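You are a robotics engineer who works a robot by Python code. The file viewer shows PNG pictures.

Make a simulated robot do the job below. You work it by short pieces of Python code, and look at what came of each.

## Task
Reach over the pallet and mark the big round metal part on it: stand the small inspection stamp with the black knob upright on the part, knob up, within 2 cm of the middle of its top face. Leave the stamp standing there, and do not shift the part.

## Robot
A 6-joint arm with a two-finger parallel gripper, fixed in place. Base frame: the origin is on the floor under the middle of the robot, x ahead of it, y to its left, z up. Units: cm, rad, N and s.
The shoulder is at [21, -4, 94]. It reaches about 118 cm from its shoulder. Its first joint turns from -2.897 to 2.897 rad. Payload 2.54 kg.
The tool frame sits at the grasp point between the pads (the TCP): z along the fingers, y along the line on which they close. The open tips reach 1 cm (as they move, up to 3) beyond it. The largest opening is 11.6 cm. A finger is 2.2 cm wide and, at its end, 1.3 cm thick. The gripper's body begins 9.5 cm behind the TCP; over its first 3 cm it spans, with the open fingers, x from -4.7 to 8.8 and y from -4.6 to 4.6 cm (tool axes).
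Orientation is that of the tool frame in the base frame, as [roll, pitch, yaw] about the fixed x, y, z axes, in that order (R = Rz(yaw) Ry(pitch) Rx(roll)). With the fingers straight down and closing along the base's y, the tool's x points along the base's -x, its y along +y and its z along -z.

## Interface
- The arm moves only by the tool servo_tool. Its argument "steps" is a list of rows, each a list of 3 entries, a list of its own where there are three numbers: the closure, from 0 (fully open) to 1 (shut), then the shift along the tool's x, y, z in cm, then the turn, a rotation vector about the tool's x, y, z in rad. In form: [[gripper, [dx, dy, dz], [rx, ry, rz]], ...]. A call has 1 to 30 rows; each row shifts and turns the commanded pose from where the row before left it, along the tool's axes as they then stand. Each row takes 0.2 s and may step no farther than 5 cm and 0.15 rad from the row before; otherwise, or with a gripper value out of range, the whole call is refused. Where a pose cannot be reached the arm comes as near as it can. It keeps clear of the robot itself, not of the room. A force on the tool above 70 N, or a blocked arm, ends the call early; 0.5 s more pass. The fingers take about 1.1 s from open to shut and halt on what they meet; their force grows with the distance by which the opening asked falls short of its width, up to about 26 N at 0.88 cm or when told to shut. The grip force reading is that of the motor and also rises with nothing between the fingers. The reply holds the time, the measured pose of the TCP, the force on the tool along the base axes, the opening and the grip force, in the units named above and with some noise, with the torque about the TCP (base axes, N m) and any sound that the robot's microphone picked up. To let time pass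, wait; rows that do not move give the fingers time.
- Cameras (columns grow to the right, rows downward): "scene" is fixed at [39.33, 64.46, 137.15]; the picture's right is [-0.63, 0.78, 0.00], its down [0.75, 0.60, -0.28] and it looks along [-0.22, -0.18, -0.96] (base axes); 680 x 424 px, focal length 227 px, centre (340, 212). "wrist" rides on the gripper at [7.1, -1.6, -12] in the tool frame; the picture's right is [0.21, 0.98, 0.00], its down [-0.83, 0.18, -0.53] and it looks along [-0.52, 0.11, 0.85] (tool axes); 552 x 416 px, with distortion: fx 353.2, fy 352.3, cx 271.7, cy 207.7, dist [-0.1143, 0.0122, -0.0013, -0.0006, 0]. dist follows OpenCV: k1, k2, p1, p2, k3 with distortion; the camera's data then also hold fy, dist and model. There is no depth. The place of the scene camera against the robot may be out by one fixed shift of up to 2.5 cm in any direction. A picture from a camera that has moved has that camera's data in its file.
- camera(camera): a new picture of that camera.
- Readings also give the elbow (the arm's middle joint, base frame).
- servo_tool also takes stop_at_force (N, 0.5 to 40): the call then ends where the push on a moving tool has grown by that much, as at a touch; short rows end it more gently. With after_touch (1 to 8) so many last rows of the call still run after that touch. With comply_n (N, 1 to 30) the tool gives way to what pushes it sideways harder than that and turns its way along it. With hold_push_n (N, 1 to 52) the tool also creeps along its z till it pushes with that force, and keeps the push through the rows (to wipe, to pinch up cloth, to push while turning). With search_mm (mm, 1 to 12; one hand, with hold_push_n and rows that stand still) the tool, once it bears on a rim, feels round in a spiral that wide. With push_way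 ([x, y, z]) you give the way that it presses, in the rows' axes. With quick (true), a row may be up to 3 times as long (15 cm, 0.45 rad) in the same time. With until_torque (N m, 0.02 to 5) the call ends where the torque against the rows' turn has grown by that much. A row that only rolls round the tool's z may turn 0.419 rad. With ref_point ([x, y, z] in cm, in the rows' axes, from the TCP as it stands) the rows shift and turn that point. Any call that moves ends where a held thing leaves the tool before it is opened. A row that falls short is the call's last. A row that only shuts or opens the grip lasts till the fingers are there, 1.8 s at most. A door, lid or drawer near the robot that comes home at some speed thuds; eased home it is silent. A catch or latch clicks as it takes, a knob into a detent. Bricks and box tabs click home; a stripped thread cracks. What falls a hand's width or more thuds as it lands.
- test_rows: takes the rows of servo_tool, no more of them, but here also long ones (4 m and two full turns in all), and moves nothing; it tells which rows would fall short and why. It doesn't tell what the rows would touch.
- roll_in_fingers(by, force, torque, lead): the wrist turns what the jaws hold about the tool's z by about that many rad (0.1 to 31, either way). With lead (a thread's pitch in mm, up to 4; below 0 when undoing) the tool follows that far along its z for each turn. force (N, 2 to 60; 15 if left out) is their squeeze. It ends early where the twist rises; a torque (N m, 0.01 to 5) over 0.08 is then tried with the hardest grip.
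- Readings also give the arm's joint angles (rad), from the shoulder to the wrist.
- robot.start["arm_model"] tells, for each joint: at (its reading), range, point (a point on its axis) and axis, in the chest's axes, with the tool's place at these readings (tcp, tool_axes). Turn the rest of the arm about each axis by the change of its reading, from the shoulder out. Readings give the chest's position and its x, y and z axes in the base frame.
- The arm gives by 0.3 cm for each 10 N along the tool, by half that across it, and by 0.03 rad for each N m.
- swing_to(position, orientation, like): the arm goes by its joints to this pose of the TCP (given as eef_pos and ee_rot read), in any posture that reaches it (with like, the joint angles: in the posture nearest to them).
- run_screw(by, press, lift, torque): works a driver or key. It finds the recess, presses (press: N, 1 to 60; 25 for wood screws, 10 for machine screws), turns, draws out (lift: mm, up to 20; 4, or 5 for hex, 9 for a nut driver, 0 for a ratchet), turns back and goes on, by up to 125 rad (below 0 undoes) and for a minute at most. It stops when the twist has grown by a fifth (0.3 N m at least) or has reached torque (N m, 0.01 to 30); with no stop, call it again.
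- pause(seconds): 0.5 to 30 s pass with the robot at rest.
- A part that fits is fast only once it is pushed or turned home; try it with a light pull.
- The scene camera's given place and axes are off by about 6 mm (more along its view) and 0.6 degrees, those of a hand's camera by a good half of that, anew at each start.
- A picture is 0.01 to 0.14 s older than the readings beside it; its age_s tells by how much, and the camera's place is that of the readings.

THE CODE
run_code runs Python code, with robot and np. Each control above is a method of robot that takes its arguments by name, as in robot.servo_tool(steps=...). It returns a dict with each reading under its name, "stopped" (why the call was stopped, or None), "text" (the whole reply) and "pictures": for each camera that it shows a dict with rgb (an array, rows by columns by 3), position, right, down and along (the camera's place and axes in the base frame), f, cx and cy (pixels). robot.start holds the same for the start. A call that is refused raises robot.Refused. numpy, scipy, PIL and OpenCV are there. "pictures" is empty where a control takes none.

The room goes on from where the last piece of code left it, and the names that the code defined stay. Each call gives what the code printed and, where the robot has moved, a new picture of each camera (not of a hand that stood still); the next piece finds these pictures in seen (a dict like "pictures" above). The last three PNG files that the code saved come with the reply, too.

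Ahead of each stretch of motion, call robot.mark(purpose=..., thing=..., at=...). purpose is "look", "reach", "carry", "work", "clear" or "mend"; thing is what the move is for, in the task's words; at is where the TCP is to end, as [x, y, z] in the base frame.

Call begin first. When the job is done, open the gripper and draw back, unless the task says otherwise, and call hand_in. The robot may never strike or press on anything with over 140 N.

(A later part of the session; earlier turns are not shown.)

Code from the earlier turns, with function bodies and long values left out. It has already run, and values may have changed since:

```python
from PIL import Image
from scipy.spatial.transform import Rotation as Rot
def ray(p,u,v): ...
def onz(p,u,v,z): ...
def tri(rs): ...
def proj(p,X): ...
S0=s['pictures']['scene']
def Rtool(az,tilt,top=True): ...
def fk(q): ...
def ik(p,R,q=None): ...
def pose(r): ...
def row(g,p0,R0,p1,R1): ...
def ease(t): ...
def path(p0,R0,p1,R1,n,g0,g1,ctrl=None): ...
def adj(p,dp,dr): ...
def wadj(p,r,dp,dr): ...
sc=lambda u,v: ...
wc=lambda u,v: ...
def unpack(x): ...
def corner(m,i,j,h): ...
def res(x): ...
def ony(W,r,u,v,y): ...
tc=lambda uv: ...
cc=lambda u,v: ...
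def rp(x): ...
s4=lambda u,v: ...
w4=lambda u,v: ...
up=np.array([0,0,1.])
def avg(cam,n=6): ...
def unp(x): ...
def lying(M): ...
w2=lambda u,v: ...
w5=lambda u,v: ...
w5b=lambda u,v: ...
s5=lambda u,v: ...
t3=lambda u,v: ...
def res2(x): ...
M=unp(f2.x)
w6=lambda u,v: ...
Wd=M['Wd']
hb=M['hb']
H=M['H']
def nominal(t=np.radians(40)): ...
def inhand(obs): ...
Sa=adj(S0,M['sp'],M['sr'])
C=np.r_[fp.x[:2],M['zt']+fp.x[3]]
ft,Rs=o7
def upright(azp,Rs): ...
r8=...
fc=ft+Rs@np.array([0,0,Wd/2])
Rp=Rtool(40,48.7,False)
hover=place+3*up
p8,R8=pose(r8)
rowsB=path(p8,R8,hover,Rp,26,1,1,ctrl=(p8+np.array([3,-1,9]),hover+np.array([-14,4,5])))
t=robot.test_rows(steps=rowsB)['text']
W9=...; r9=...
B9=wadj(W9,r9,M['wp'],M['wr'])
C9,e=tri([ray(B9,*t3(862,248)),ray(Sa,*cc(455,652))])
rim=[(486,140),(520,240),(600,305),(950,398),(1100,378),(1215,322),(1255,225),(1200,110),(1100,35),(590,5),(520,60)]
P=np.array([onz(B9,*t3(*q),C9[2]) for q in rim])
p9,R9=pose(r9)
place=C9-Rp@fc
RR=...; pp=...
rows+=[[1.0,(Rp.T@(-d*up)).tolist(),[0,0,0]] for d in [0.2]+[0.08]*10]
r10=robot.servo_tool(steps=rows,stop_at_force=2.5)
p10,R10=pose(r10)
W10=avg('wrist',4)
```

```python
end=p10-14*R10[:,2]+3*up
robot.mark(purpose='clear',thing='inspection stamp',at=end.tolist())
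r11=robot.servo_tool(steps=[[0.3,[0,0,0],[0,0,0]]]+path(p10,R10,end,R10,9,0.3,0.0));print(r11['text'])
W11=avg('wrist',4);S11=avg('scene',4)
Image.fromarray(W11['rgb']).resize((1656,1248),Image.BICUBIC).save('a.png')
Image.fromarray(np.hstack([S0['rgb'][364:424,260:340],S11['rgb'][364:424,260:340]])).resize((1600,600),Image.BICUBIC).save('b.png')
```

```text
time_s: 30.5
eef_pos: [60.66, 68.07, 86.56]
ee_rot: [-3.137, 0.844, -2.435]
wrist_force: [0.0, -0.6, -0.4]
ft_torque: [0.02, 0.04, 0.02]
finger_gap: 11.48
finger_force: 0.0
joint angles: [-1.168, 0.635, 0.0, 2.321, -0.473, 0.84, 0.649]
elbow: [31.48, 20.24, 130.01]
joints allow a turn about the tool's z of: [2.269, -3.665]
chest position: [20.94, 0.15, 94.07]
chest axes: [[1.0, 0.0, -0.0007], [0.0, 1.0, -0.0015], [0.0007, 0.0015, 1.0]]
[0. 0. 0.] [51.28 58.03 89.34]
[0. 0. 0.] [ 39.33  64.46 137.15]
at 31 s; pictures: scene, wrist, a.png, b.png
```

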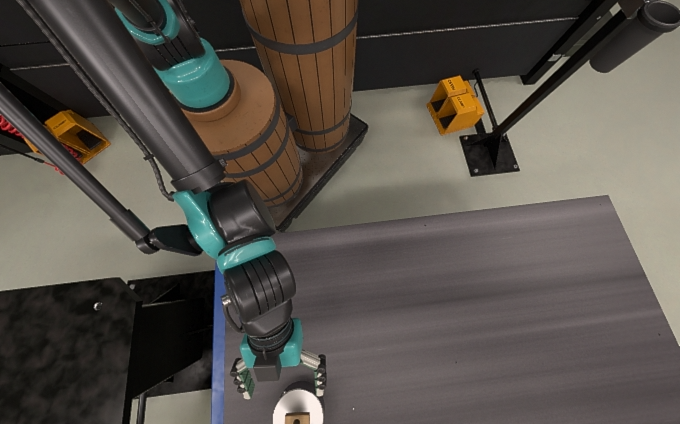

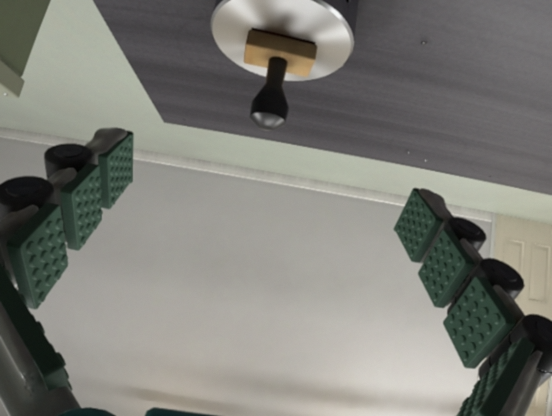

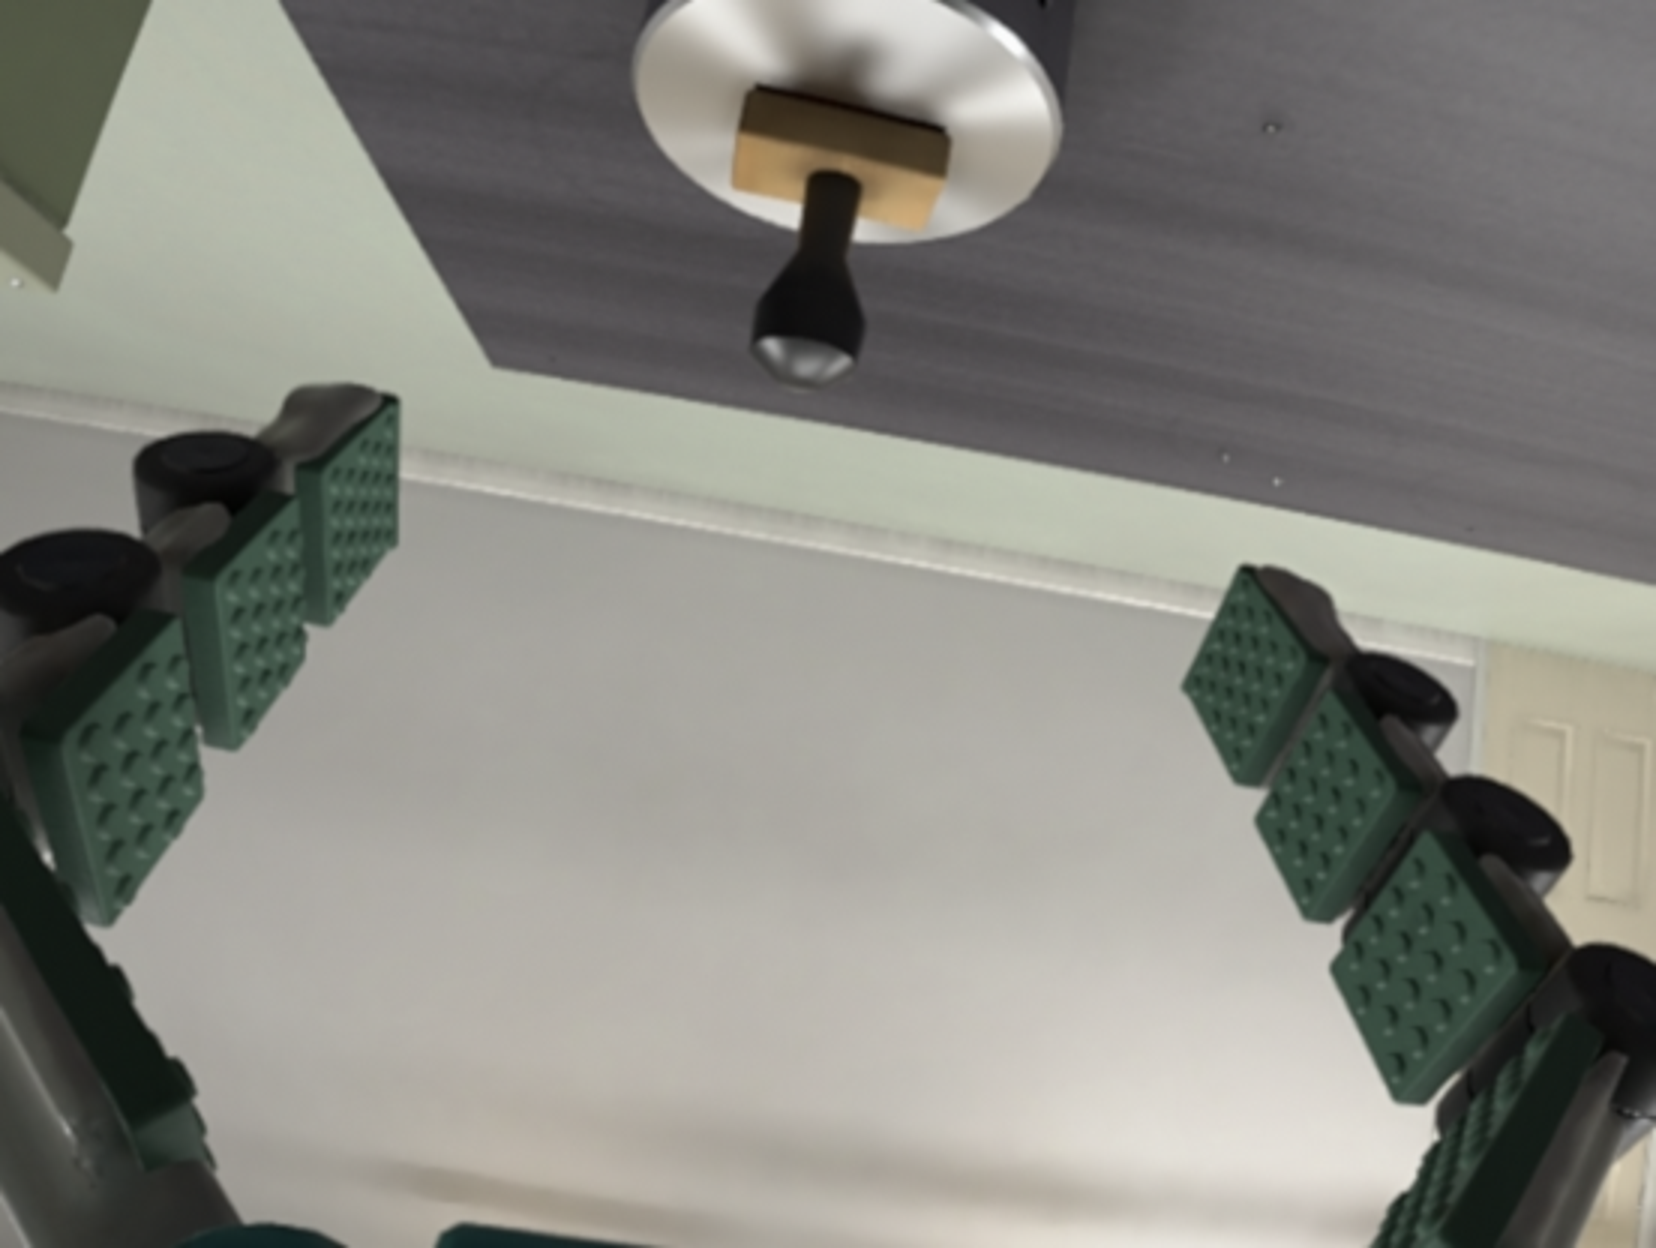

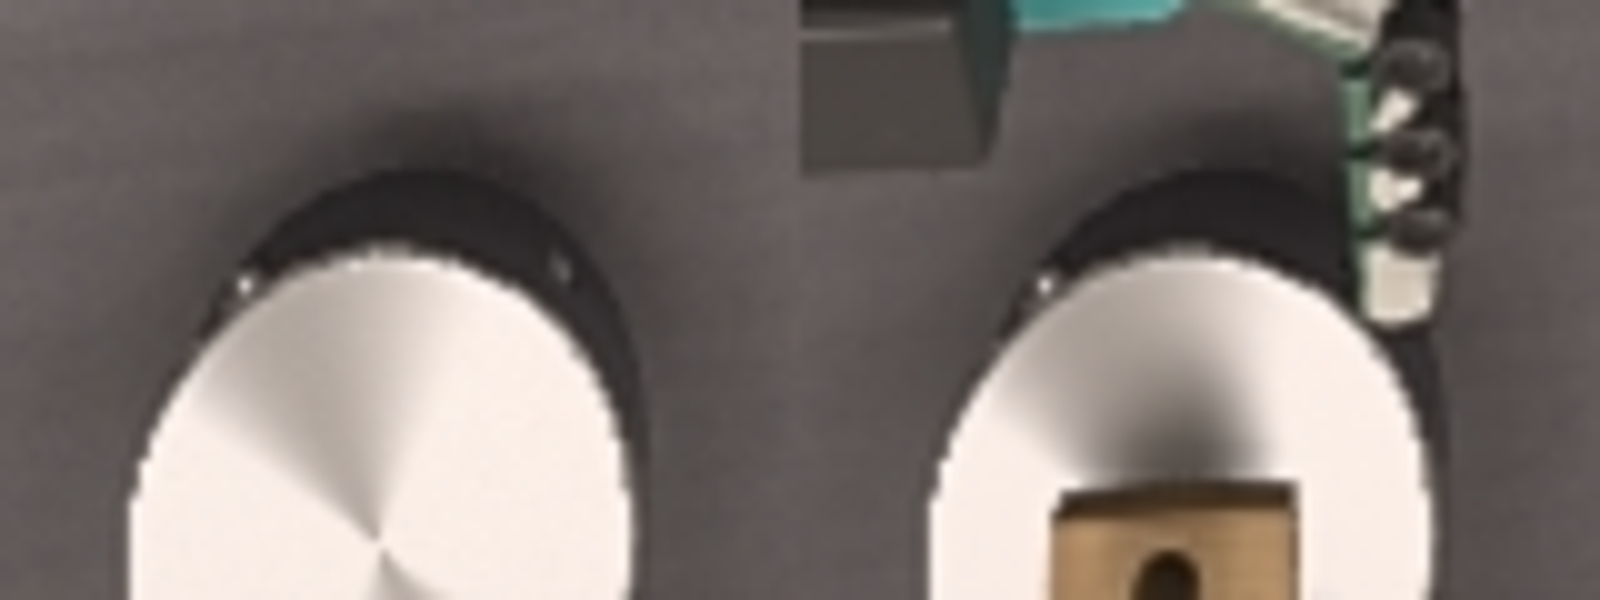

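```python
B11=wadj(W11,r11,M['wp'],M['wr'])
P=np.array([onz(B11,*t3(*q),C9[2]+hb) for q in [(738,130),(948,178),(922,231),(731,187)]])
print(P.mean(0),C9,np.linalg.norm(P.mean(0)[:2]-C9[:2]))
print(proj(B11,np.r_[P.mean(0)[:2],C9[2]+H])*3)
```

```text
[70.284 75.937 72.924] [70.085 75.946 71.191] 0.1992777375467428
[[797.48  379.872]]
at 31 s; pictures: none, as the robot has not moved
```

Request:
hand_in()

```text
Handed in.
```

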